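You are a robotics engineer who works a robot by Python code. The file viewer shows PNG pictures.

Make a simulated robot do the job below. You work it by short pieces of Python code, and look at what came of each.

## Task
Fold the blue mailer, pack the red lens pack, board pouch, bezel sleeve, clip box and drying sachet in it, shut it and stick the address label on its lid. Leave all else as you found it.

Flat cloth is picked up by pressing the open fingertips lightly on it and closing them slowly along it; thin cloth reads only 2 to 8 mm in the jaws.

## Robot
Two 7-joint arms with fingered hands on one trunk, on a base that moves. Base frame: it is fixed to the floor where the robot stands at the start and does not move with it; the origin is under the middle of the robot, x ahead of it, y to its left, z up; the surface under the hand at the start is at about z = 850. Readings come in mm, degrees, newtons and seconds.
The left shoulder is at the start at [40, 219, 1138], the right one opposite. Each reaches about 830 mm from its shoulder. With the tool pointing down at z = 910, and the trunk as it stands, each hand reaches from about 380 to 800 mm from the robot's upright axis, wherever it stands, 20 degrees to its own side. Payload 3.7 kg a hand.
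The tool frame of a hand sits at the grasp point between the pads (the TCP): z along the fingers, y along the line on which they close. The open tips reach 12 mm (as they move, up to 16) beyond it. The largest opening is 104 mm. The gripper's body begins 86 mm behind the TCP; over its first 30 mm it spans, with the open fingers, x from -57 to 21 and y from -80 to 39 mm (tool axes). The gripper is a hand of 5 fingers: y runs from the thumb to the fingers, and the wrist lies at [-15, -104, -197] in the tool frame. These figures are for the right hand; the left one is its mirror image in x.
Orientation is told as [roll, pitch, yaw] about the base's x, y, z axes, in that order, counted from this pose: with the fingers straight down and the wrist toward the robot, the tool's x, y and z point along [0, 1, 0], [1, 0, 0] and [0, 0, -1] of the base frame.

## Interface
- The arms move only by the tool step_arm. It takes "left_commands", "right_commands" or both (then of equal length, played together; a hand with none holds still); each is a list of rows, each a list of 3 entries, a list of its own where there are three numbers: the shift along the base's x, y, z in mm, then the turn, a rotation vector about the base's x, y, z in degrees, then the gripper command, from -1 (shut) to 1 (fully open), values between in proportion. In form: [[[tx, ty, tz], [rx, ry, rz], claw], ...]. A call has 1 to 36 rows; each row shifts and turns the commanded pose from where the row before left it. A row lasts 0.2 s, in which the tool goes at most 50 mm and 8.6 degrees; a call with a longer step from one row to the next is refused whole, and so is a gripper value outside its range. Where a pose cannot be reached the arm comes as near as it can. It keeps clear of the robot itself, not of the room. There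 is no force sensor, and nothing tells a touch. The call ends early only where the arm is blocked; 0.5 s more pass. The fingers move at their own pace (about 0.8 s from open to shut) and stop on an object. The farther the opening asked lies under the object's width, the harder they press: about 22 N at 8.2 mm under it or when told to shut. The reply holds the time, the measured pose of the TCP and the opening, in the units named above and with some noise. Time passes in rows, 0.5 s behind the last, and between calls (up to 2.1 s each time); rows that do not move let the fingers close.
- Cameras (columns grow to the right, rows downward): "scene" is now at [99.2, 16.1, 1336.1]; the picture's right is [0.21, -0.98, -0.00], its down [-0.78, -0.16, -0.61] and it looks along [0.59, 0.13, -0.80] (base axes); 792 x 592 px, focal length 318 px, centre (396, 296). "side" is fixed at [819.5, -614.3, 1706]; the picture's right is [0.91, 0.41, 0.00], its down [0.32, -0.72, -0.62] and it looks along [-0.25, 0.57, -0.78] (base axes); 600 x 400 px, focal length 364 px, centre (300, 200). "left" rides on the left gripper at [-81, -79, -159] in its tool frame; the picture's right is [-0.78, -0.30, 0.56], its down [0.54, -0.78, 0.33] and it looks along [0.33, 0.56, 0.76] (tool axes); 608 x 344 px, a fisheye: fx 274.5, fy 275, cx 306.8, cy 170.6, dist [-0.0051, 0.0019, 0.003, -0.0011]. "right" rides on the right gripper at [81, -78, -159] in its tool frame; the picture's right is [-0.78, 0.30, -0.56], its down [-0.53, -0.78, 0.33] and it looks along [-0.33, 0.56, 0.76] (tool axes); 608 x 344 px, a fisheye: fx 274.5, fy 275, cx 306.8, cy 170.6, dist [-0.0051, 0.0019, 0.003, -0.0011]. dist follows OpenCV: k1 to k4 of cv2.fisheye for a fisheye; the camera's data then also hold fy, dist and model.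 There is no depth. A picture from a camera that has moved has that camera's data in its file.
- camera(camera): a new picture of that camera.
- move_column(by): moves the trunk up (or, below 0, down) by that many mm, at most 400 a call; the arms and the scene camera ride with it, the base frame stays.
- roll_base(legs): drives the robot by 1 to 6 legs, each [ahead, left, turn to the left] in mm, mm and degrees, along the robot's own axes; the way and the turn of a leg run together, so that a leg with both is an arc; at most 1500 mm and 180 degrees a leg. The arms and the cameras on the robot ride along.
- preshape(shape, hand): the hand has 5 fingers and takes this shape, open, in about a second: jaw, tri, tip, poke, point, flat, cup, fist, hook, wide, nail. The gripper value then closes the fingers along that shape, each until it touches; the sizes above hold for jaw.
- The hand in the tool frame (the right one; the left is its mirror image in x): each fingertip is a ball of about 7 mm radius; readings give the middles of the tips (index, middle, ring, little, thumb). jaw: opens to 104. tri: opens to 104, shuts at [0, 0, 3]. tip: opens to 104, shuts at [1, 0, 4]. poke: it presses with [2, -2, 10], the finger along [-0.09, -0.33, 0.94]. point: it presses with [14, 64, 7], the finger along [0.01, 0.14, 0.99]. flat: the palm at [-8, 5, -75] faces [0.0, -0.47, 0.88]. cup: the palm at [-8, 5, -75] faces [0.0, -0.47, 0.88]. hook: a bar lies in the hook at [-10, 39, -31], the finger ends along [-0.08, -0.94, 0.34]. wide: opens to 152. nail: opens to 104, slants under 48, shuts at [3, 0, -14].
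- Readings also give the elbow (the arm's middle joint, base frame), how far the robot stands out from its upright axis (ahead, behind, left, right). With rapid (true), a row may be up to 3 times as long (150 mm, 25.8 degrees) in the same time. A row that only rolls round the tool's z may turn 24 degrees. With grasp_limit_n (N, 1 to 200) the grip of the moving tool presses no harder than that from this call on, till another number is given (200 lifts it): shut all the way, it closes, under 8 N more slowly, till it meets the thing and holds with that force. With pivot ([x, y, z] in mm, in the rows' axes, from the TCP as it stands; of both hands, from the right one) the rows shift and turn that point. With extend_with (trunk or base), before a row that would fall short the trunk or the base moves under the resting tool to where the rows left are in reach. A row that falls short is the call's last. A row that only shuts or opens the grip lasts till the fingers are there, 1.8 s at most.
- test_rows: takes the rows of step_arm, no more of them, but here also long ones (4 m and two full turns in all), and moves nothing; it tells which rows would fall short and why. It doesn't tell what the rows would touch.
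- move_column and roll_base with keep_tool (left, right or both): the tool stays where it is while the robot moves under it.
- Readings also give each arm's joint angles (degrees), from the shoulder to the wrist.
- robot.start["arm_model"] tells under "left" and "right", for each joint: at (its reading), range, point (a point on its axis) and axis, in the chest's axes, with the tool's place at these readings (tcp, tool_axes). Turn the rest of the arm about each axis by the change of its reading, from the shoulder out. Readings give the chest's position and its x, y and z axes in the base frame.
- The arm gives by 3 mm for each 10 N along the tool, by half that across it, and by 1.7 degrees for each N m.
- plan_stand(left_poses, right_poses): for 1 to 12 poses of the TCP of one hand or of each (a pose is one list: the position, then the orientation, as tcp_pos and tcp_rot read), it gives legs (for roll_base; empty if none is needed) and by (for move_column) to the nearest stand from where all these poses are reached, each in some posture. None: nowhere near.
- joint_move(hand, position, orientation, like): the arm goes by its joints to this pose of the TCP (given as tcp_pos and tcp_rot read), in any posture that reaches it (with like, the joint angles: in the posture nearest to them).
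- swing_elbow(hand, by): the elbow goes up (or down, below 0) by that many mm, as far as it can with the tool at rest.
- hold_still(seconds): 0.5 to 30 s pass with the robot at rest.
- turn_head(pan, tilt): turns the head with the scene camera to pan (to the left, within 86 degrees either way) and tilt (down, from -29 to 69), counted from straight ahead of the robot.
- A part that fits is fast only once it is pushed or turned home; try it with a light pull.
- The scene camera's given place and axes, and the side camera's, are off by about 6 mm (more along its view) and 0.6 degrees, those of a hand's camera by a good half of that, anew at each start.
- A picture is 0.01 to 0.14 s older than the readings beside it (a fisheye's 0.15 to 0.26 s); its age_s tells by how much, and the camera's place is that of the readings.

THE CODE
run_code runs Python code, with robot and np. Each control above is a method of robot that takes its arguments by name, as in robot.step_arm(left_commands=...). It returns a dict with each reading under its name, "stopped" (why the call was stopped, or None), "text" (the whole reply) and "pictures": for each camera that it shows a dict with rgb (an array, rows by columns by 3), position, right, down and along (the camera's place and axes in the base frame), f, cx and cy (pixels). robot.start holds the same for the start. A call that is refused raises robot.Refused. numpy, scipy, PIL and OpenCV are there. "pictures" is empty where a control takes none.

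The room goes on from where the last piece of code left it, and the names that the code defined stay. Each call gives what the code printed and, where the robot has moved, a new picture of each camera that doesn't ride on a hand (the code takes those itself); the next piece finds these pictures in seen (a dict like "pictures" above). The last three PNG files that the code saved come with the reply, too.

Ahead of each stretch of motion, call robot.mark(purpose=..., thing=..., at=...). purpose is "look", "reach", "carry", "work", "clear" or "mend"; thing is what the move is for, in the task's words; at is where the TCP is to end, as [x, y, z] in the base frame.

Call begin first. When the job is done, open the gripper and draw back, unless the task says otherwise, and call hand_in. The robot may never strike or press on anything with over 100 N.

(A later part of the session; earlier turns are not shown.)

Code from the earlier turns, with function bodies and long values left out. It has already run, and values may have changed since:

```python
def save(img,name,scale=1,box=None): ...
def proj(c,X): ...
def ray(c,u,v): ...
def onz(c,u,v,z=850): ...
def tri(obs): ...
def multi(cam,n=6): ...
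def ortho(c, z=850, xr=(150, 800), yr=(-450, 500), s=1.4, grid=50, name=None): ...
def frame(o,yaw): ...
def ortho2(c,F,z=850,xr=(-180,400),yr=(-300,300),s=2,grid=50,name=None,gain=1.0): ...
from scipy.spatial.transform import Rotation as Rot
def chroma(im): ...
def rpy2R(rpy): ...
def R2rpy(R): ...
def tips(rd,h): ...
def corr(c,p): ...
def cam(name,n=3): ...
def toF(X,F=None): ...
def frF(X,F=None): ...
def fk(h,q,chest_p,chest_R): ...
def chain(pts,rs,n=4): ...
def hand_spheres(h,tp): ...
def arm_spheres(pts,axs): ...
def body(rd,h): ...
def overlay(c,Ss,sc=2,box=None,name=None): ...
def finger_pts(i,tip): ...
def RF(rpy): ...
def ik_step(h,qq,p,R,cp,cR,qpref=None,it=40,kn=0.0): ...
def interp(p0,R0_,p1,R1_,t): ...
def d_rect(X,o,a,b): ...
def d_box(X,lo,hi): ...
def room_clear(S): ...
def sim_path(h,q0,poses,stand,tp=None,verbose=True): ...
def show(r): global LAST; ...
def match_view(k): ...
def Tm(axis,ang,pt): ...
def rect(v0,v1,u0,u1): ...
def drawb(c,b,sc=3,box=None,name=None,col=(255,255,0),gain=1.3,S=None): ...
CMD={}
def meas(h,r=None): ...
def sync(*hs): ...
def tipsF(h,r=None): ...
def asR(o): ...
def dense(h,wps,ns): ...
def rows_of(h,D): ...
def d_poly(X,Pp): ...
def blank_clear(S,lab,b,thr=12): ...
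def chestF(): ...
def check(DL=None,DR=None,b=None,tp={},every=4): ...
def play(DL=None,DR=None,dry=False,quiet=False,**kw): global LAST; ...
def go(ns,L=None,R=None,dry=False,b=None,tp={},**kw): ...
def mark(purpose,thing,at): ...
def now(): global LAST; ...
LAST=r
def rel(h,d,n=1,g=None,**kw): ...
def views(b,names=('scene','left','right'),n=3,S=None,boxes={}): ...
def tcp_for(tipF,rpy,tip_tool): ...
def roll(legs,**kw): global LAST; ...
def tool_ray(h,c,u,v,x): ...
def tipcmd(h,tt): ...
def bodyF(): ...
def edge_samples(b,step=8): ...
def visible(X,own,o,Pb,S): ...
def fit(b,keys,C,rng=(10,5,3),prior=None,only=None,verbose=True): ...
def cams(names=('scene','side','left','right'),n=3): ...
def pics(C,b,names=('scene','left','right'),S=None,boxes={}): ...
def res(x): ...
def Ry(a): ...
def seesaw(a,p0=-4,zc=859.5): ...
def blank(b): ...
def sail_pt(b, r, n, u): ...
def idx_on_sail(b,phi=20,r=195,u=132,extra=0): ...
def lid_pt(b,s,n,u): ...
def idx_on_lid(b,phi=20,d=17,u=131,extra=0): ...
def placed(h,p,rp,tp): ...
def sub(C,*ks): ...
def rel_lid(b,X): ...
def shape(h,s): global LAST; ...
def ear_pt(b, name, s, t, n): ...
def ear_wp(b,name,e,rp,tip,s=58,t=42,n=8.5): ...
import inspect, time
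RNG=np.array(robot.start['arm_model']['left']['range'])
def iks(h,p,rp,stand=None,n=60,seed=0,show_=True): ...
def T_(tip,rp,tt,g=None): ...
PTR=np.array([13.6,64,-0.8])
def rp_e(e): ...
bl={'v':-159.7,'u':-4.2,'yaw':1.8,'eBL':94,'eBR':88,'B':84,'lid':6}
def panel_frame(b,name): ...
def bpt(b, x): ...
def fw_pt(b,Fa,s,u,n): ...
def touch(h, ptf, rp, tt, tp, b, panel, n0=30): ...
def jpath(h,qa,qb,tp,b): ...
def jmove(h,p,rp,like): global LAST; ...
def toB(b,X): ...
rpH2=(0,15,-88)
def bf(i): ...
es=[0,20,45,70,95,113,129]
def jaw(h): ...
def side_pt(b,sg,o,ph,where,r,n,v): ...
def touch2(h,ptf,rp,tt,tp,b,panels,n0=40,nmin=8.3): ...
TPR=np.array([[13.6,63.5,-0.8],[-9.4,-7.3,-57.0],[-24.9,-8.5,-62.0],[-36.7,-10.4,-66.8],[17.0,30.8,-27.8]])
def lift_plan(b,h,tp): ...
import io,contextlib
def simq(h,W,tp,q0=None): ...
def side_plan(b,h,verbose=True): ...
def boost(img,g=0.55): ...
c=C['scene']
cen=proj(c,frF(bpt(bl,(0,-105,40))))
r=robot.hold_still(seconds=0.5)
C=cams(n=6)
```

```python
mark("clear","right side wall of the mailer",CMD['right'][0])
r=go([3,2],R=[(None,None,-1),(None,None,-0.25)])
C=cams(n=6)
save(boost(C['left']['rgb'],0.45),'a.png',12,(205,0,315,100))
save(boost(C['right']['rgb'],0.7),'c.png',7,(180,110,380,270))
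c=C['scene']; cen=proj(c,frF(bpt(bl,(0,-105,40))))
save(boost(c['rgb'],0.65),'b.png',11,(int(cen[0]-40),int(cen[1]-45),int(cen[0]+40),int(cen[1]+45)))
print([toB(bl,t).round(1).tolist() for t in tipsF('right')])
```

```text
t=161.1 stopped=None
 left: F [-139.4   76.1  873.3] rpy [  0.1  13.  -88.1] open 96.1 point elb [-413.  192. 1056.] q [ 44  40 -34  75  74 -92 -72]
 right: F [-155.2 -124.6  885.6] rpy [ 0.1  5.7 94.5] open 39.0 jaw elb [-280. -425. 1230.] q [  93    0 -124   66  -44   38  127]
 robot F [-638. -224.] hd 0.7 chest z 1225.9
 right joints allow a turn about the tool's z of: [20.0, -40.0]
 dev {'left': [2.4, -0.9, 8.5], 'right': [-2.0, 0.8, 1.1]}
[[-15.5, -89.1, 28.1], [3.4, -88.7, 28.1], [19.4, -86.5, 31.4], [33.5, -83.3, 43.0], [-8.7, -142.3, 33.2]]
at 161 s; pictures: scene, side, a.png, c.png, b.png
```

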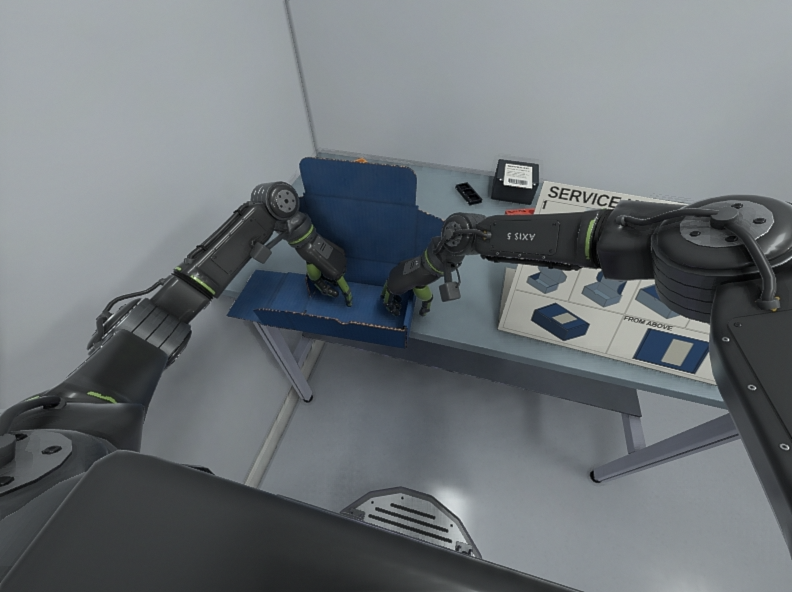

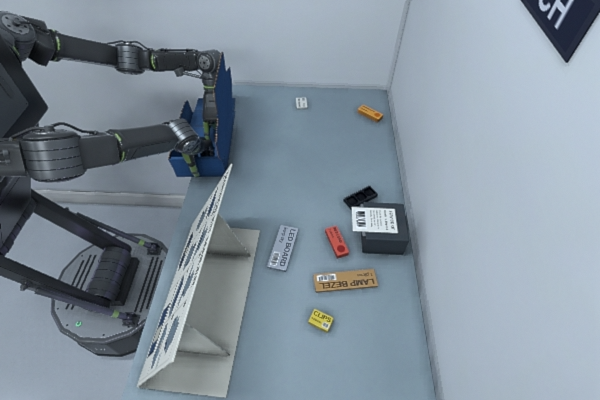

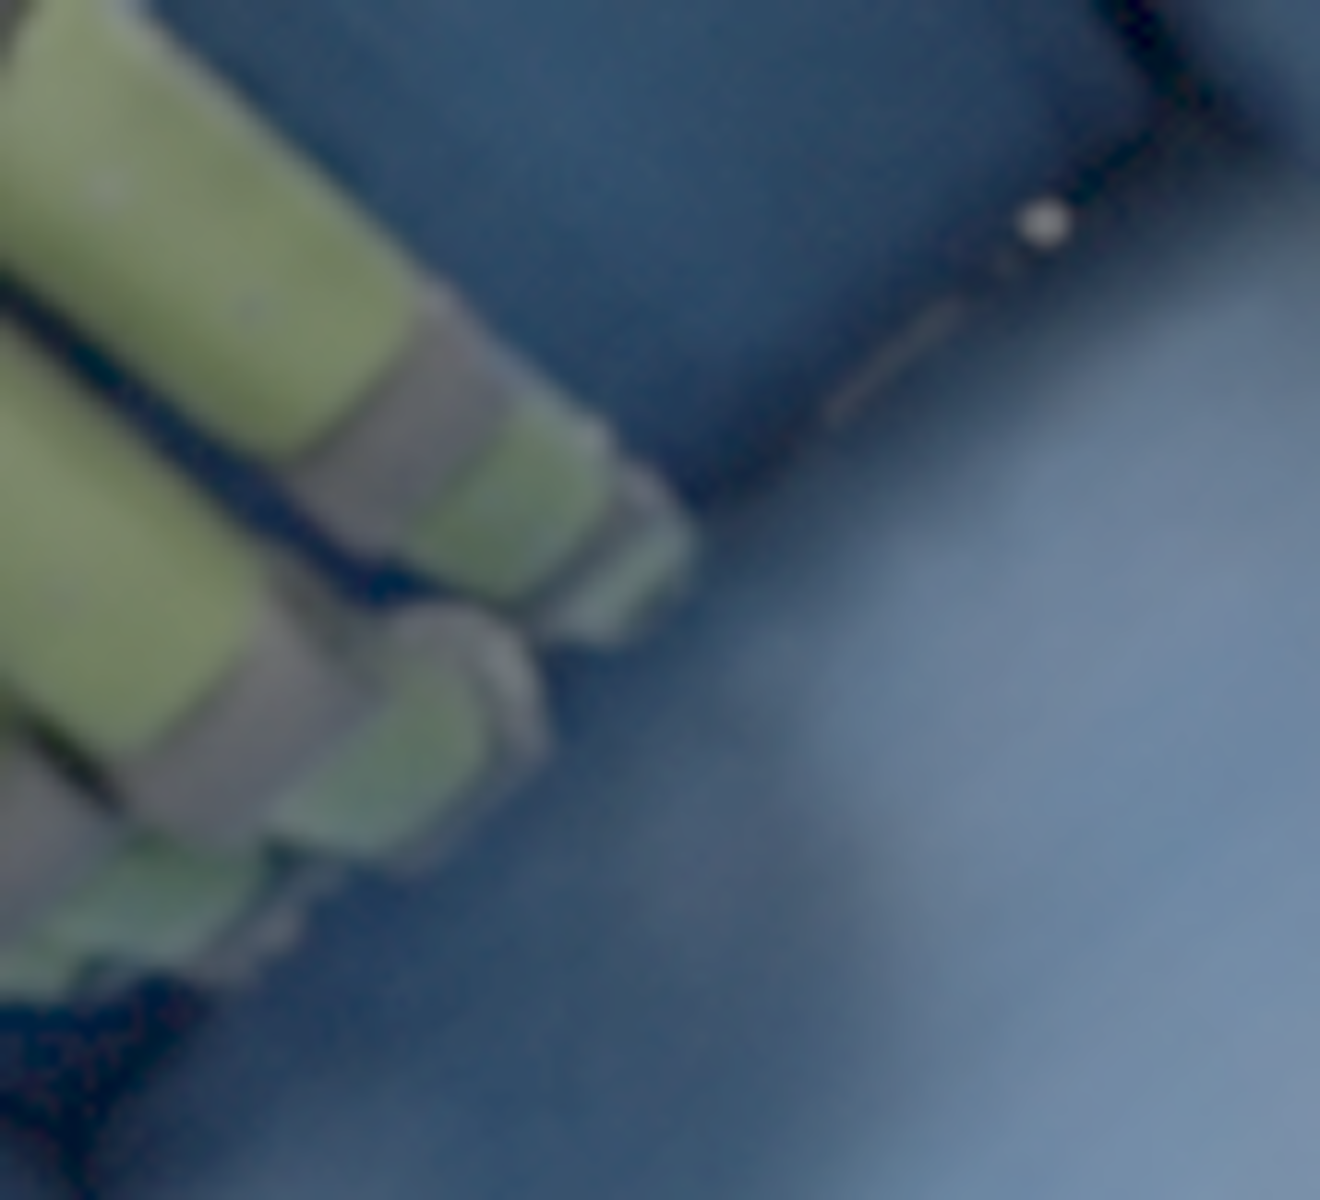

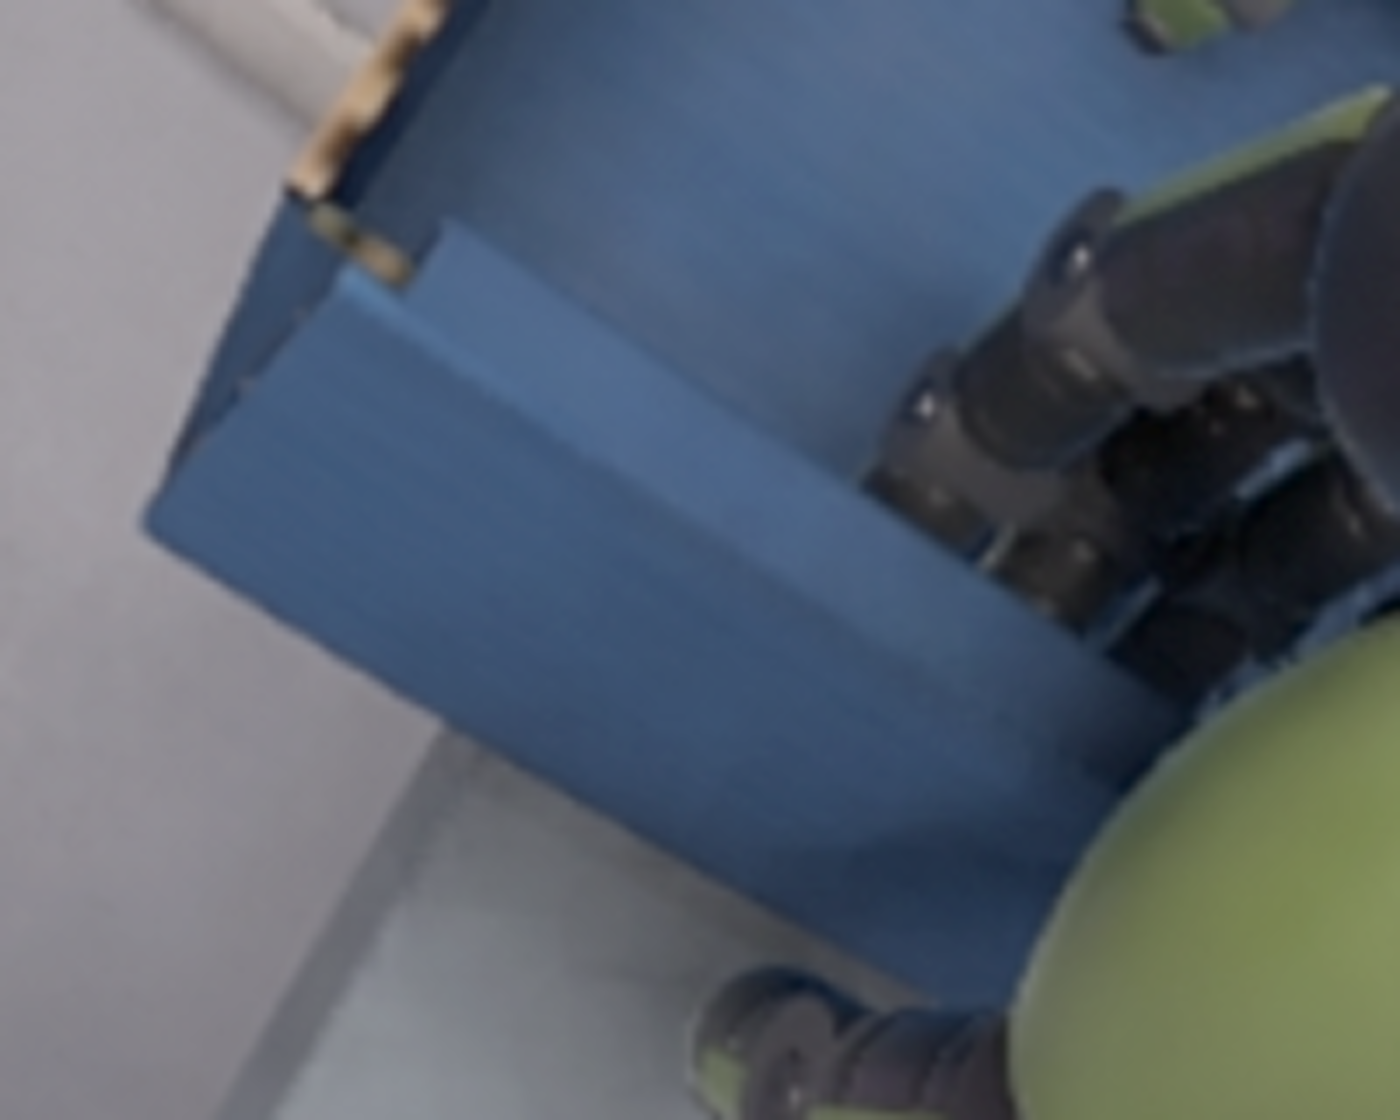

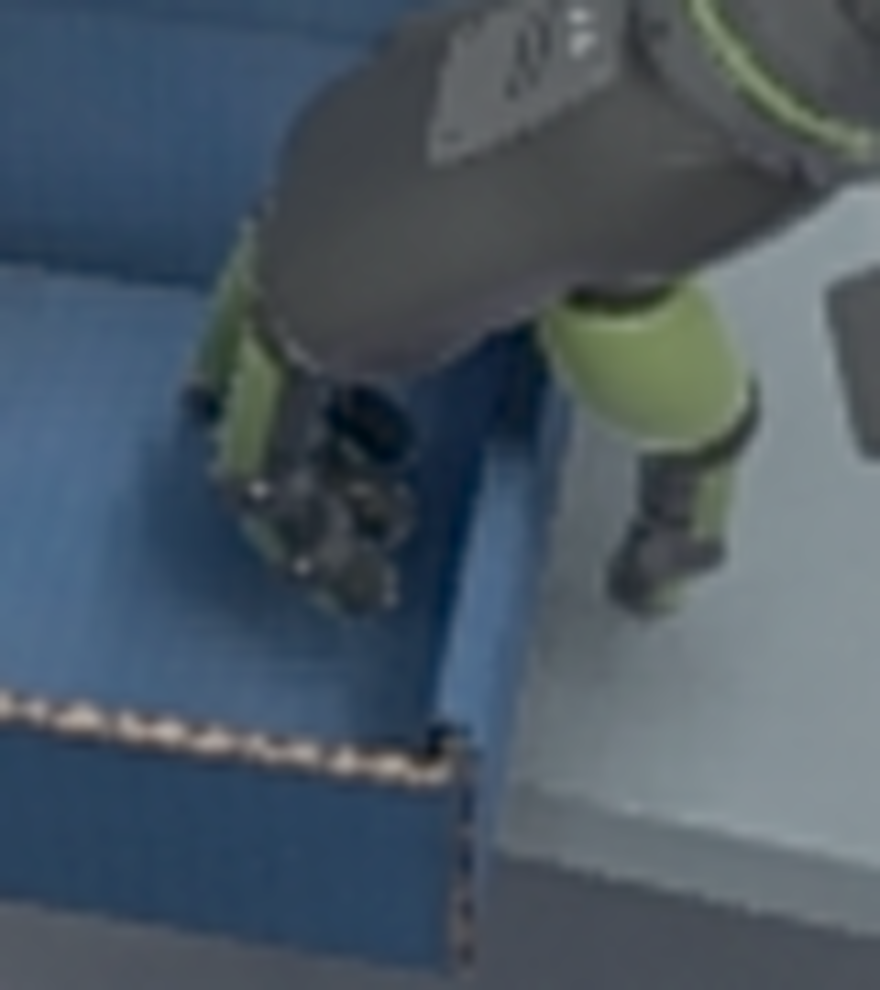

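```python
bl.update({'oR':90,'iR':180,'eFR':90,'eBR':90,'F':85})
print(LAST['stands out'],LAST['trunk travel left (down, up)'],toF([0,0,0]))
TPL=TPR*np.array([-1,1,1]); PTL=TPL[0]
def left_seq(b):
    with contextlib.redirect_stdout(io.StringIO()):
        WLl,_=lift_plan(b,'left',TPL); WSl,_=side_plan(b,'left')
    WP=T_(side_pt(b,1,68,0,'o',70,8.3,-54),(0,-53,-56+b['yaw']),PTL)
    E=[ear_wp(b,'eFL',e,(0,10,-(50+25*e/129)+b['yaw']),PTL,58,44,8.3) for e in (0,60,129)]
    pre=(WLl[0][0]+np.array([-42,12,-6]),WLl[0][1])
    return E+[pre,WLl[0],WLl[3],WP]+[WSl[i] for i in (0,1,2,3,4,6,8)]
for b in (bl,{**bl,'v':-140,'u':-40,'yaw':25}):
    print(b['yaw']); q=simq('left',left_seq(b),jaw('left')(0.2))
```

```text
[563.0, 296.0, 490.0, 282.0] [-463.0, 9.0] [-342.0425924   -15.06353426    0.        ]
4.4
left [-292.  212.  905.] [0, 10, -46] q [-26.  75.  18. 106.  92. -64. -41.] err 0 0 elb [-619.  303. 1148.] {'Lwall': 12, 'Bwall': 588, 'board': 349, 'table': 9, 'disp': 532}
left [-225.  200.  910.] [0, 10, -57] q [ 19.  67. -17.  92.  89. -76. -51.] err 0 0 elb [-542.  287. 1111.] {'Lwall': 8, 'Bwall': 638, 'board': 472, 'table': 43, 'disp': 655}
left [-201.  138.  910.] [0, 10, -71] q [ 30.  58. -25.  91.  85. -85. -56.] err 0 0 elb [-495.  260. 1083.] {'Lwall': 28, 'Bwall': 621, 'board': 406, 'table': 40, 'disp': 593}
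left [-298.  205.  776.] [0, -58, -26] q [ -17.   26.   28.   59.  141.  -74. -123.] err 0 0 elb [-665.  141.  952.] {'Lwall': 1, 'Bwall': 636, 'board': 420, 'table': 18, 'disp': 617}
left [-256.  193.  782.] [0, -58, -26] q [ -12.   26.   25.   60.  139.  -70. -121.] err 0 0 elb [-642.  140.  946.] {'Lwall': 2, 'Bwall': 705, 'board': 501, 'table': 37, 'disp': 715}
left [-243.  186.  846.] [0, -55, -44] q [  -8.   38.   18.   63.  137.  -77. -109.] err 0 0 elb [-617.  195.  979.] {'Lwall': -28, 'Bwall': 687, 'board': 485, 'table': 25, 'disp': 697}
left [-234.  177.  862.] [0, -53, -52] q [  -3.   42.   13.   61.  135.  -82. -106.] err 0 0 elb [-592.  210.  992.] {'Lwall': -38, 'Bwall': 674, 'board': 473, 'table': 31, 'disp': 681}
left [-226.  169.  909.] [0, -50, -60] q [  1.  47.  10.  65. 134. -85. -98.] err 0 0 elb [-576.  231. 1014.] {'Lwall': -43, 'Bwall': 663, 'board': 467, 'table': 43, 'disp': 666}
left [-202.  142.  949.] [0, -46, -70] q [ 14.  50.   1.  66. 131. -89. -92.] err 0 0 elb [-532.  239. 1033.] {'Lwall': -41, 'Bwall': 637, 'board': 440, 'table': 54, 'disp': 628}
left [-183.  113.  961.] [0, -41, -79] q [ 26.  48.  -9.  63. 125. -94. -89.] err 0 0 elb [-488.  231. 1044.] {'Lwall': -23, 'Bwall': 618, 'board': 407, 'table': 67, 'disp': 594}
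left [-170.   98.  949.] [0, -35, -86] q [ 36.  45. -16.  58. 118. -99. -91.] err 0 0 elb [-451.  218. 1054.] {'Lwall': 5, 'Bwall': 605, 'board': 385, 'table': 65, 'disp': 569}
left [-170.   87.  930.] [0, -32, -86] q [ 34.  45. -17.  60. 115. -96. -91.] err 0 0 elb [-454.  216. 1048.] {'Lwall': 27, 'Bwall': 604, 'board': 371, 'table': 48, 'disp': 560}
left [-170.   89.  903.] [0, -9, -86] q [ 36.  48. -26.  74.  99. -89. -80.] err 0 0 elb [-457.  227. 1061.] {'Lwall': 45, 'Bwall': 602, 'board': 364, 'table': 35, 'disp': 553}
left [-171.  104.  884.] [0, 6, -86] q [ 39.  49. -33.  79.  87. -88. -74.] err 0 0 elb [-451.  229. 1069.] {'Lwall': 79, 'Bwall': 600, 'board': 364, 'table': 17, 'disp': 552}
25
left [-345.  120.  905.] [0, 10, -25] q [-40.  65.  26. 133.  63. -64.   4.] err 0 0 elb [-666.  288. 1119.] {'Lwall': 14, 'Bwall': 593, 'board': 339, 'table': 9, 'disp': 531}
left [-278.  133.  910.] [0, 10, -37] q [ -6.  79.  -8. 118.  79. -56. -10.] err 0 0 elb [-588.  307. 1164.] {'Lwall': 6, 'Bwall': 689, 'board': 426, 'table': 65, 'disp': 664}
left [-234.   83.  910.] [0, 10, -50] q [ 20.  61. -23. 111.  74. -74. -21.] err 0 0 elb [-529.  271. 1083.] {'Lwall': 12, 'Bwall': 646, 'board': 363, 'table': 45, 'disp': 596}
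left [-347.  127.  776.] [0, -58, -5] q [-39.  42. -17.  88.  45.  56.  -9.] err 0 0 elb [-736.  204. 1029.] {'Lwall': 15, 'Bwall': 667, 'board': 375, 'table': 39, 'disp': 618}
left [-305.  115.  782.] [0, -58, -5] q [-34.  41. -17.  90.  46.  50. -11.] err 0 0 elb [-719.  199. 1013.] {'Lwall': 102, 'Bwall': 760, 'board': 446, 'table': 93, 'disp': 715}
left [-291.  113.  846.] [0, -55, -23] q [-36.  62. -17.  99.  44.  47.   1.] err 0 0 elb [-677.  272. 1091.] {'Lwall': 38, 'Bwall': 739, 'board': 432, 'table': 76, 'disp': 699}
left [-279.  108.  862.] [0, -53, -31] q [-32.  69. -20.  98.  40.  47.  10.] err 0 0 elb [-649.  290. 1115.] {'Lwall': 24, 'Bwall': 724, 'board': 422, 'table': 69, 'disp': 685}
left [-268.  103.  909.] [0, -50, -39] q [-35.  83. -17. 103.  42.  47.  15.] err 0 0 elb [-612.  310. 1177.] {'Lwall': 7, 'Bwall': 711, 'board': 417, 'table': 71, 'disp': 670}
left [-237.   87.  949.] [0, -46, -49] q [-19.  85. -20. 103.  22.  41.  40.] err 0 0 elb [-595.  311. 1187.] {'Lwall': 5, 'Bwall': 675, 'board': 397, 'table': 91, 'disp': 631}
left [-208.   67.  961.] [0, -41, -58] q [  9.  77. -32.  98. -11.  42.  72.] err 0 0 elb [-573.  304. 1151.] {'Lwall': 6, 'Bwall': 642, 'board': 369, 'table': 84, 'disp': 593}
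left [-191.   56.  949.] [0, -35, -65] q [ 24.  71. -41.  92. -30.  49.  87.] err 0 0 elb [-540.  292. 1128.] {'Lwall': 14, 'Bwall': 623, 'board': 349, 'table': 69, 'disp': 568}
left [-187.   46.  930.] [0, -32, -65] q [ 27.  69. -44.  92. -35.  47.  90.] err 0 0 elb [-531.  288. 1120.] {'Lwall': 23, 'Bwall': 619, 'board': 335, 'table': 51, 'disp': 558}
left [-188.   48.  903.] [0, -9, -65] q [ 45.  68. -60.  97. -69.  48. 123.] err 0 0 elb [-498.  284. 1138.] {'Lwall': 27, 'Bwall': 613, 'board': 328, 'table': 41, 'disp': 550}
left [-194.   62.  884.] [0, 6, -65] q [ 52.  64. -66.  97. -87.  57. 138.] err 0 0 elb [-474.  275. 1139.] {'Lwall': 33, 'Bwall': 612, 'board': 330, 'table': 17, 'disp': 549}
at 161 s; pictures: none, as the robot has not moved
```

```python
def evalp(h,W,tp,stand,q0=None,p0=None,steps=6,verbose=False):
    cp=np.array([stand[0],stand[1],stand[3]],float); cR=Rot.from_euler('z',stand[2],degrees=True).as_matrix()
    qq=np.array(LAST[h+'_joint angles'] if q0 is None else q0,float); p,R,_,_=fk(h,qq,cp,cR); HS,_=hand_spheres(h,tp); cl={}; mg=999; e_=0; j6=999; Qs=[]
    for w in W:
        p1=np.array(w[0],float); R1=asR(w[1])
        for t in np.linspace(0,1,steps+1)[1:]:
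            pp,RR=interp(p,R,p1,R1,t); qq,ep,er=ik_step(h,qq,pp,RR,cp,cR); _,_,pts,axs=fk(h,qq,cp,cR); S=HS.copy(); S[:,:3]=S[:,:3]@RR.T+pp
            for k,v in room_clear(np.vstack([S,arm_spheres(pts,axs)])).items(): cl[k]=min(cl.get(k,1e9),round(v))
            mg=min(mg,np.minimum(qq-RNG[:,0],RNG[:,1]-qq).min()); e_=max(e_,ep,er); j6=min(j6,abs(qq[5]))
        p,R=p1,R1; Qs.append(qq.round().astype(int).tolist())
        if verbose: print('   ',p1.round(),np.round(R2rpy(R1)),qq.round().astype(int),'elb',pts[3].round())
    return dict(cl={k:v for k,v in cl.items() if v<80},mg=round(mg),err=round(e_),j6=round(j6)),qq
for du,b in ((0,{**bl,'v':-150,'u':-120,'yaw':5}),(-90,{**bl,'v':-150,'u':-110,'yaw':5}),(-90,{**bl,'v':-145,'u':-110,'yaw':18}),(-60,{**bl,'v':-145,'u':-110,'yaw':18}),(-90,{**bl,'v':-140,'u':-110,'yaw':26})):
    stand=(-638,-224+du,0.7,1225)
    W=left_seq(b)
    res_,q=evalp('left',[((-190,110+du,950),(0,12,-70))]+W,jaw('left')(0.2),stand)
    rpHR=(0,15,88); resR,qR=evalp('right',[((b['v']+10,b['u']-115,885),(0,6,90+b['yaw'])),((b['v'],b['u']-100,960),(0,10,90)),T_(bpt(b,(4,-22,8)),rpHR,PTR)],TPR,stand)
    print(du,b['u'],b['yaw'],res_,q.round(),'| R',resR,qR.round())
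```

```text
0 -120 5 {'cl': {'Lwall': 25, 'table': 17}, 'mg': 21, 'err': 0, 'j6': 39} [ 43.  41. -41.  86.  81. -83. -58.] | R {'cl': {'board': 48, 'table': 2}, 'mg': 17, 'err': 0, 'j6': 38} [  96.    4. -130.   67.  -47.   40.  133.]
-90 -110 5 {'cl': {'Lwall': 59, 'table': 17}, 'mg': 17, 'err': 0, 'j6': 51} [ 40.  47. -33.  78.  85. -88. -72.] | R {'cl': {'board': 47, 'table': 2}, 'mg': 11, 'err': 0, 'j6': 38} [  91.  -12. -129.   48.  -44.   46.  135.]
-90 -110 18 {'cl': {'table': 17}, 'mg': 21, 'err': 0, 'j6': 28} [ 34.  53. -33.  89.  86. -78. -56.] | R {'cl': {'board': 29, 'table': 2}, 'mg': 10, 'err': 0, 'j6': 40} [  89.  -13. -127.   43.  -44.   49.  133.]
-60 -110 18 {'cl': {'Lwall': 70, 'table': 17}, 'mg': 17, 'err': 0, 'j6': 19} [ 35.  52. -36.  92.  84. -76. -51.] | R {'cl': {'board': 29, 'table': 2}, 'mg': 15, 'err': 0, 'j6': 40} [  91.   -8. -128.   51.  -45.   46.  133.]
-90 -110 26 {'cl': {'table': 17}, 'mg': 13, 'err': 0, 'j6': 4} [ 50.  65. -63.  96. -85.  58. 135.] | R {'cl': {'board': 17, 'table': 2}, 'mg': 8, 'err': 0, 'j6': 42} [  87.  -15. -126.   38.  -44.   51.  131.]
at 161 s; pictures: none, as the robot has not moved
```

```python
bn={**bl,'v':-134,'u':-114,'yaw':7}
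print(evalp('left',[((-190,100,950),(0,12,-70))]+left_seq(bn),jaw('left')(0.2),(-638,-224,0.7,1225)))
def carry(b0,b1,pose):  # the hand pose that keeps its place on the box
    p,R=pose; Rz=Rot.from_euler('z',b1['yaw']-b0['yaw'],degrees=True).as_matrix()
    return (Rz@(p-np.array([b0['v'],b0['u'],0]))+np.array([b1['v'],b1['u'],0]),Rz@R)
def lerpb(b0,b1,a): return {k:(b0.get(k,0)*(1-a)+b1.get(k,0)*a) for k in set(b0)|set(b1)}
pR=CMD['right']; pN=carry(bl,bn,pR); l0=CMD['left'][0]
rpEL=(0,10,-50+bn['yaw'])
MR=[(pR[0],pR[1],-0.95),(pR[0],pR[1],-0.95),(pN[0],pN[1],-0.95),(pN[0],pN[1],-0.3),(pN[0]+np.array([-6,22,68]),(0,10,94),-0.2)]
ML=[(l0+np.array([2,0,22]),rpH2),T_((-185,12,952),(0,14,-80),PTL),T_((-262,38,950),(0,11,-52),PTL),ear_wp(bn,'eFL',0,rpEL,PTL,58,62,30),ear_wp(bn,'eFL',0,rpEL,PTL,58,46,22)]
nsM=[2,3,6,2,3]; tt=np.cumsum(nsM)
go(nsM,L=ML,R=MR,dry=True,tp={'right':jaw('right')},b=lambda i:lerpb(bl,bn,float(np.clip((i+1-tt[1])/nsM[2],0,1))))
S,lab=placed('right',MR[-1][0],MR[-1][1],TPR); print(blank_clear(S,lab,bn,30))
```

```text
({'cl': {'Lwall': 28, 'table': 8}, 'mg': 21, 'err': 0, 'j6': 38}, array([ 43.89384708,  40.07472628, -40.82426288,  83.6156465 ,  81.03006737, -82.3494294 , -57.78461062]))
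  row 0 left {'base': (-3, 'f0'), 'B': (9, 'f3'), 'lid': (5, 'palm'), 'tuck': (8, 'wrist'), 'eBL': (9, 'f4'), 'wL': (6, 'arm')}
  row 0 right {'eFR': (8, 'f4'), 'eBR': (11, 'f1'), 'oR': (5, 'f4'), 'iR': (6, 'f1')}
  row 4 right {'eFR': (-2, 'f4'), 'eBR': (2, 'f1'), 'oR': (-5, 'f4'), 'sR': (8, 'f4'), 'iR': (-3, 'f1')}
  row 8 right {'eFR': (-6, 'f0'), 'eBR': (-6, 'f1'), 'oR': (-3, 'f1'), 'iR': (-8, 'f2')}
 check {'ltable': (-1, 0), 'rtable': (18, 12), 'lLwall': (19, 11), 'rboard': (33, 10)} {'left': [-7, 66, -1, 122, 72, -70, -14], 'right': [102, 10, -124, 73, -43, 46, 126]}
 max step {'left_commands': (39, np.float64(4.7)), 'right_commands': (36, np.float64(1.7))}
 test: ['every row is in reach']
{}
at 161 s; pictures: scene, side
```

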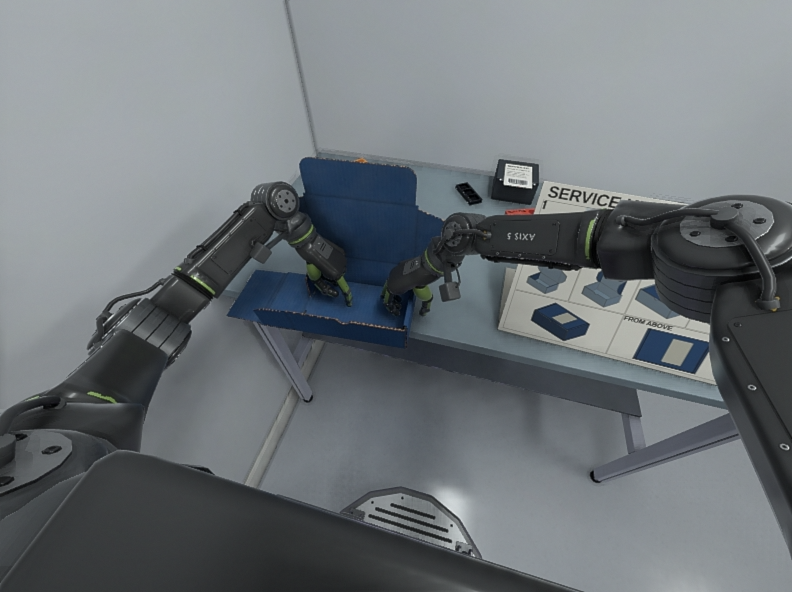

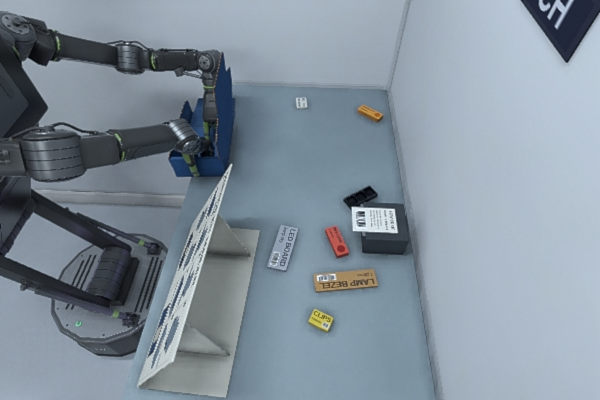

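```python
MR[-1]=(pN[0]+np.array([-3,2,70]),(0,8,95),-0.2)
ML[2]=T_((-252,10,946),(0,10,-56),PTL); ML[3]=ear_wp(bn,'eFL',0,rpEL,PTL,48,62,30)
import sys
def check_only(ns,L=None,R=None,b=None,tp={},every=2):
    check(dense('left',L,ns) if L else None,dense('right',R,ns) if R else None,b,tp,every)
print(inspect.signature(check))
check_only(nsM,ML,MR,tp={'right':jaw('right')},b=lambda i:lerpb(bl,bn,float(np.clip((i+1-tt[1])/nsM[2],0,1))))
```

```text
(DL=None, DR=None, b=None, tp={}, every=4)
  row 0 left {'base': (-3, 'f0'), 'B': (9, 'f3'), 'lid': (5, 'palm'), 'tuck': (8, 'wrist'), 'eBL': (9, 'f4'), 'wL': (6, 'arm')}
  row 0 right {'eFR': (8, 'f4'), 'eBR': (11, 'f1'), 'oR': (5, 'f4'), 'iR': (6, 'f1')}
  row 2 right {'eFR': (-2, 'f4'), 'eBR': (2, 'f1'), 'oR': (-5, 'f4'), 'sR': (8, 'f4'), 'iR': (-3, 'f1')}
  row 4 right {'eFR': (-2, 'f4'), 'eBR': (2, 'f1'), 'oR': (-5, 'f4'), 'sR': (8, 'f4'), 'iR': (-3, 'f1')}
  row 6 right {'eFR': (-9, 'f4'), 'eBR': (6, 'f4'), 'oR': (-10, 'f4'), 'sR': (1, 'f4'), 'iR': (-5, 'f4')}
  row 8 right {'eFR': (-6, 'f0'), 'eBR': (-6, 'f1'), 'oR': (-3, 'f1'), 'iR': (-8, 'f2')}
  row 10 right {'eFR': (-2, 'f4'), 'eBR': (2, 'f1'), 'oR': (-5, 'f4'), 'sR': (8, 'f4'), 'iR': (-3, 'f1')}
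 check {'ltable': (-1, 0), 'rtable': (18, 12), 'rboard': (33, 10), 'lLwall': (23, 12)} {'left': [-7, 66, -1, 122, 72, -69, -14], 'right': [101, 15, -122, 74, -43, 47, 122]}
at 161 s; pictures: none, as the robot has not moved
```

```python
mark("carry","blue mailer: slide it right to give the left arm room",pN[0])
r=go(nsM,L=ML,R=MR)
r=shape('right','point')
C=cams()
b2=fit(bn,['v','u','yaw','F'],sub(C,'scene','side','left','right'),only=['base','oL','iL','F','eFL','oR'])
pics(C,b2,['scene','left','right'])
```

```text
t=165.4 stopped=None
 left: F [-293.4  100.9  905.8] rpy [ -0.   10.  -43.1] open 0.2 point elb [-598.  286. 1096.] q [ -8  66   0 123  72 -70 -14]
 right: F [-129.  -227.2  954.5] rpy [ 0.3  8.1 94.9] open 40.8 jaw elb [-287. -505. 1281.] q [ 102   15 -122   75  -43   47  123]
 robot F [-638. -224.] hd 0.7 chest z 1225.9
 left joints allow a turn about the tool's z of: [190.0, -80.0]
 right joints allow a turn about the tool's z of: [30.0, -60.0]
 dev {'left': [0.1, 1.0, 0.2], 'right': [-0.1, -0.5, 0.0]}
right point [[13.4, 67.1, -3.1], [-10.3, -6.4, -55.7], [-24.5, -11.7, -56.3], [-37.8, -10.8, -62.4], [17.8, 34.2, -26.2]] None
fit {'v': (-128.2, 0.2), 'u': (-113.6, 0.2), 'yaw': (2.1, 0.1), 'F': (88.5, 0.2)} n [63, 117, 22, 216] rms 0.41
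at 167 s; pictures: scene, side, a.png, b.png, c.png
```

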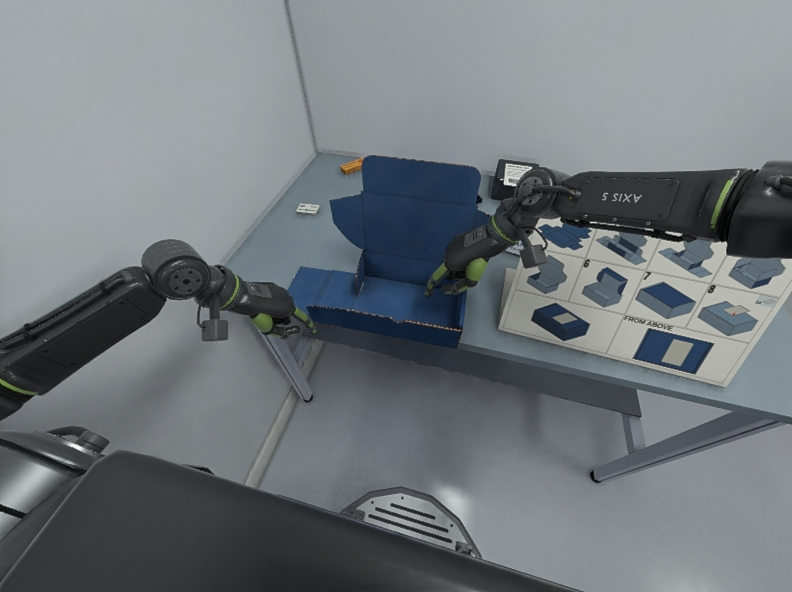

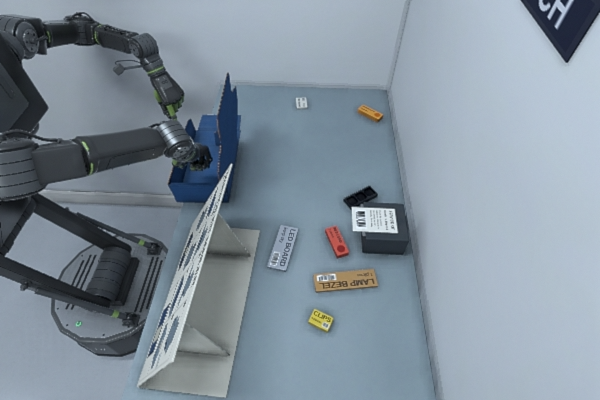

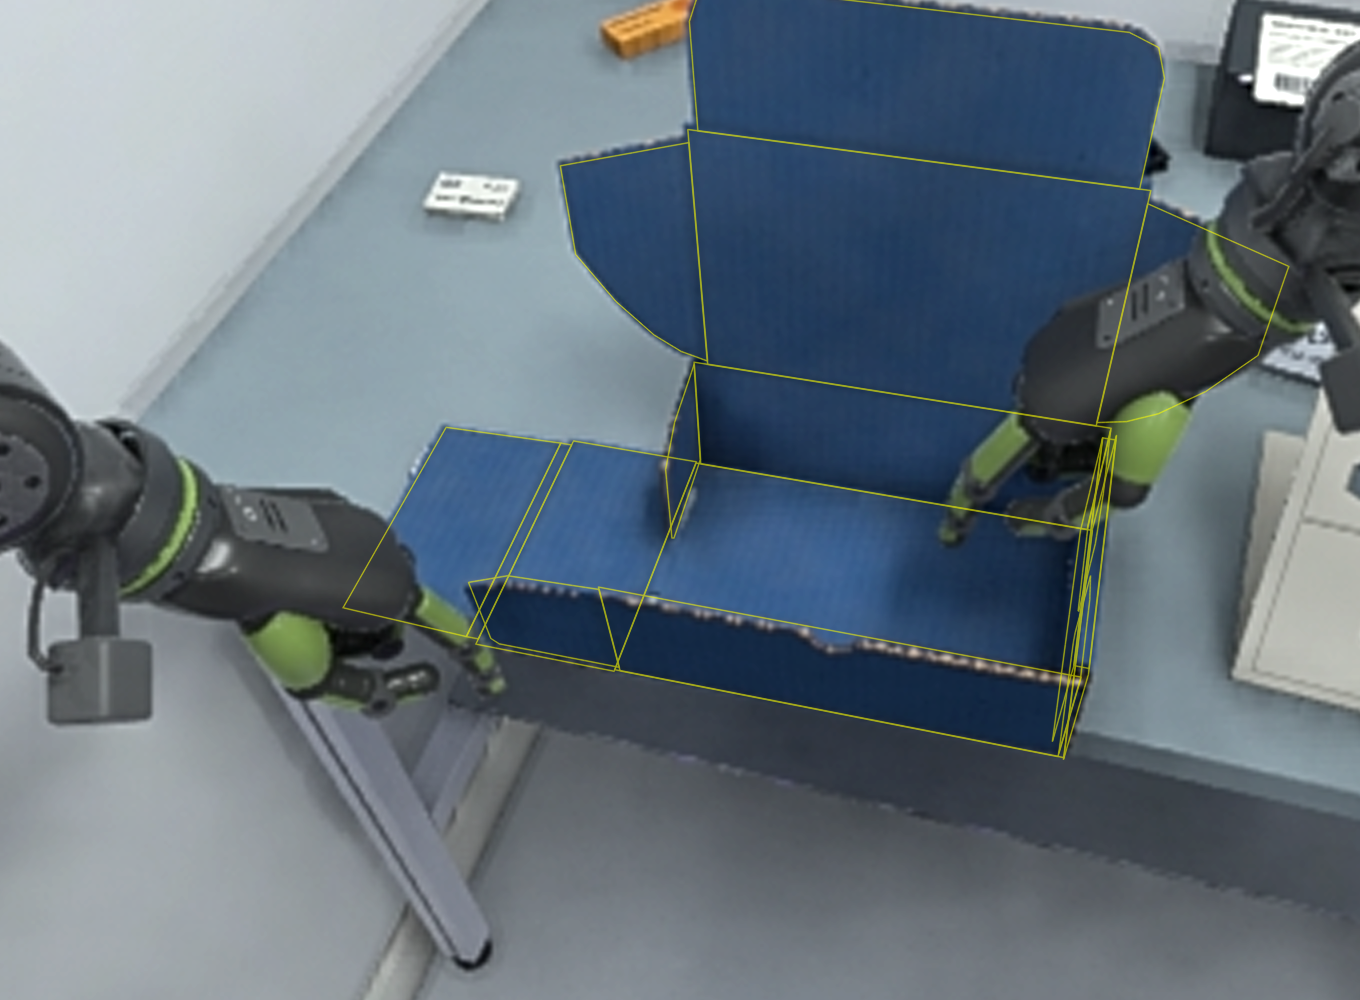

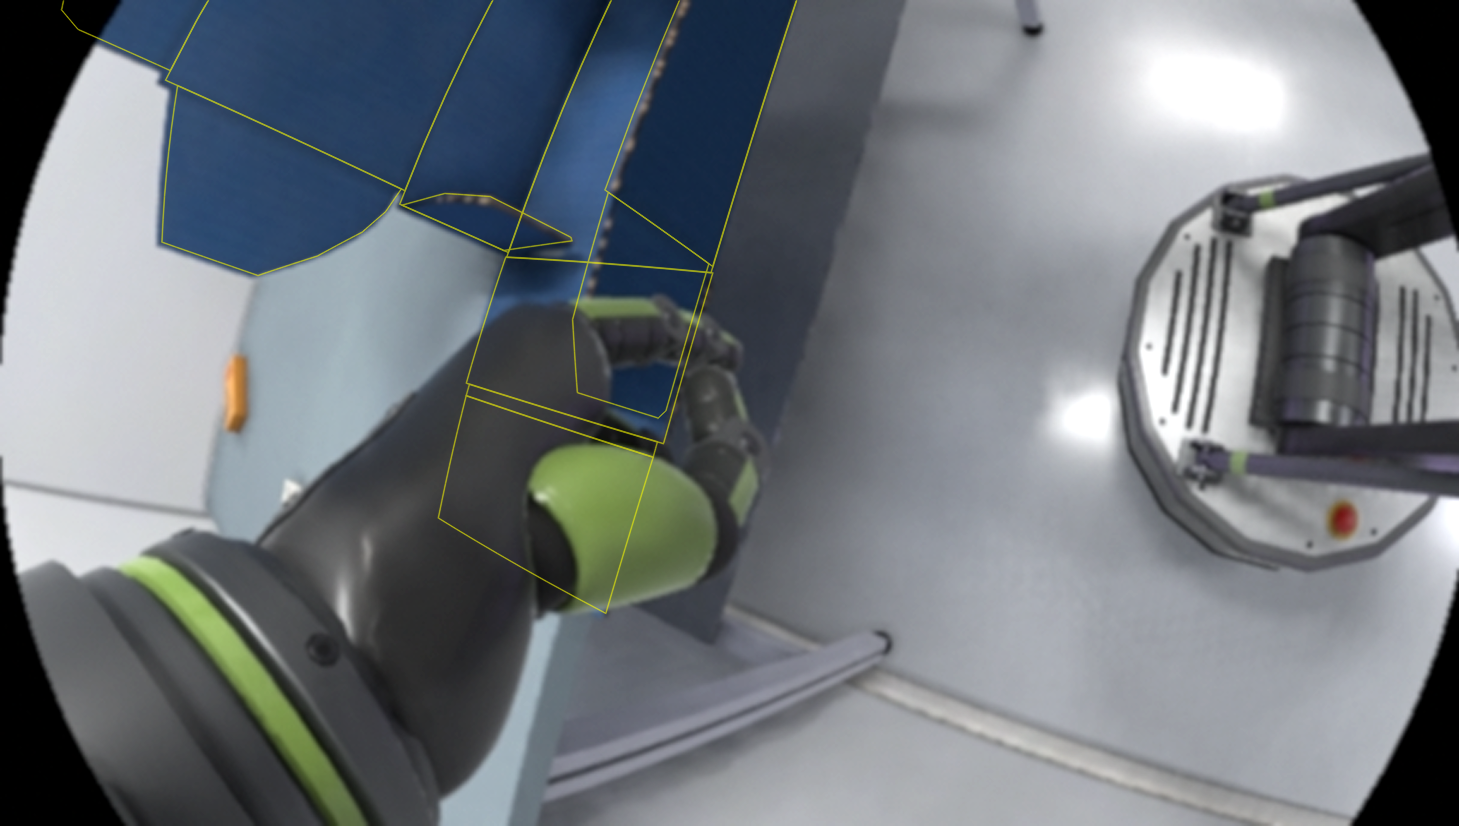

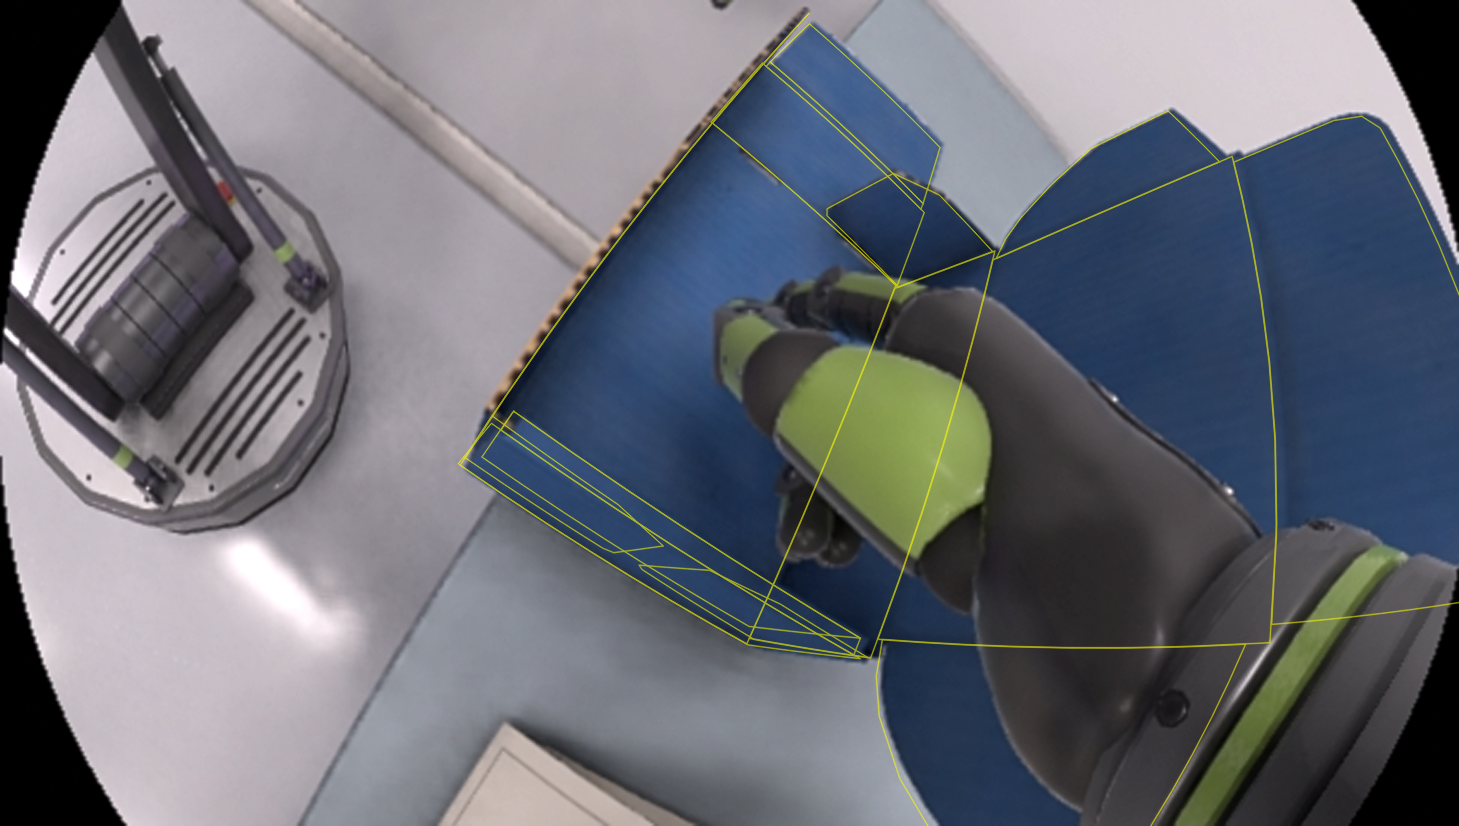

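```python
bl.update({'v':-128.2,'u':-113.6,'yaw':2.1,'F':86.5})
rpHR=(0,15,88)
HR=[T_(bpt(bl,(-6,-24,60)),(0,13,90),PTR),T_(bpt(bl,(-6,-22,16)),rpHR,PTR),T_(bpt(bl,(-6,-22,-0.5)),rpHR,PTR)]
def rpl(e): return (0,10,-(52+24*e/129)+bl['yaw'])
E0=[ear_wp(bl,'eFL',0,rpl(0),PTL,58,43,24),ear_wp(bl,'eFL',0,rpl(0),PTL,58,42,18),ear_wp(bl,'eFL',0,rpl(0),PTL,58,42,14)]
E1=[ear_wp(bl,'eFL',e,rpl(e),PTL,58,42+5*e/129,8.3) for e in es]
nsE=[2,2,2,1,2,2,2,2,2,3]; tt=np.cumsum(nsE)
go(nsE,L=E0+E1,R=HR+[HR[-1]]*7,dry=True,tp={'right':TPR},b=lambda i:{**bl,'eFL':float(np.interp(i+1,tt[3:],es))})
```

```text
row 4 left {'eFL': (6, 'f0')}
  row 4 right {'base': (-4, 'f0'), 'sR': (10, 'f4'), 'iR': (10, 'f4')}
  row 8 left {'eFL': (0, 'f0')}
  row 8 right {'base': (-8, 'f0'), 'sR': (9, 'f4'), 'iR': (9, 'f4')}
  row 12 left {'eFL': (1, 'f0')}
  row 12 right {'base': (-8, 'f0'), 'sR': (9, 'f4'), 'iR': (9, 'f4')}
  row 16 left {'eFL': (1, 'f0')}
  row 16 right {'base': (-8, 'f0'), 'sR': (9, 'f4'), 'iR': (9, 'f4')}
  row 19 left {'eFL': (0, 'f0')}
  row 19 right {'base': (-8, 'f0'), 'sR': (9, 'f4'), 'iR': (9, 'f4')}
 check {'lLwall': (27, 0), 'rtable': (-6, 19), 'ltable': (38, 9)} {'left': [39, 42, -30, 92, 74, -89, -48], 'right': [94, 2, -129, 63, -47, 41, 132]}
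 max step {'left_commands': (19, np.float64(3.4)), 'right_commands': (23, np.float64(3.5))}
 test: ['every row is in reach']
at 167 s; pictures: scene, side
```

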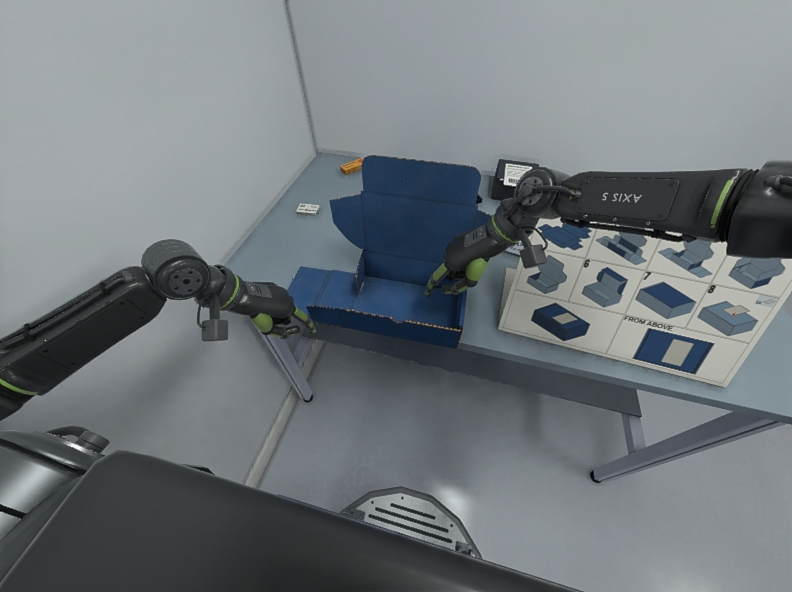

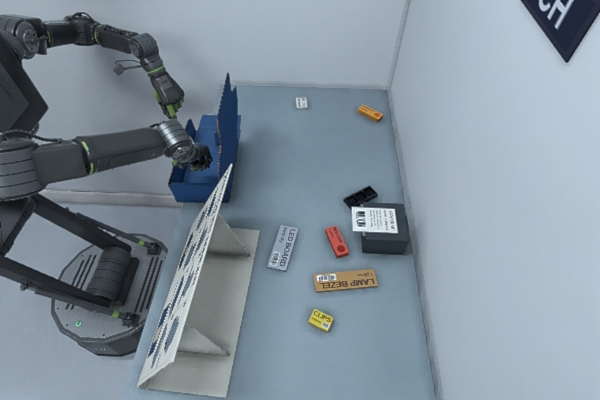

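```python
mark("work","left front ear of the mailer",E1[-1][0])
r=go(nsE,L=E0+E1,R=HR+[HR[-1]]*7)
C=cams()
b2=fit({**bl,'eFL':128},['v','u','yaw','F'],sub(C,'scene','side','left','right'),only=['base','oL','iL','F','oR','lid','tuck'])
pics(C,b2,['scene','left','right'])
bl.update({k:b2[k] for k in ('v','u','yaw')})
```

```text
t=172.1 stopped=None
 left: F [-164.6   36.6  911.7] rpy [  0.1  10.1 -73.7] open 0.2 point elb [-437.  203. 1052.] q [ 38  42 -29  92  74 -89 -47]
 right: F [-121.7 -197.   873.1] rpy [ 0.3 13.5 88.5] open 0.1 point elb [-276. -457. 1223.] q [  91    6 -122   64  -55   44  134]
 robot F [-638. -224.] hd 0.6 chest z 1228.7
 left joints allow a turn about the tool's z of: [140.0, -160.0]
 right joints allow a turn about the tool's z of: [20.0, -30.0]
 dev {'left': [0.3, 0.4, -0.0], 'right': [0.3, 1.2, 6.3]}
fit {'v': (-124.4, 0.2), 'u': (-114.0, 0.1), 'yaw': (3.0, 0.1), 'F': (87.9, 0.2)} n [96, 178, 88, 106] rms 1.01
at 172 s; pictures: scene, side, a.png, b.png, c.png
```

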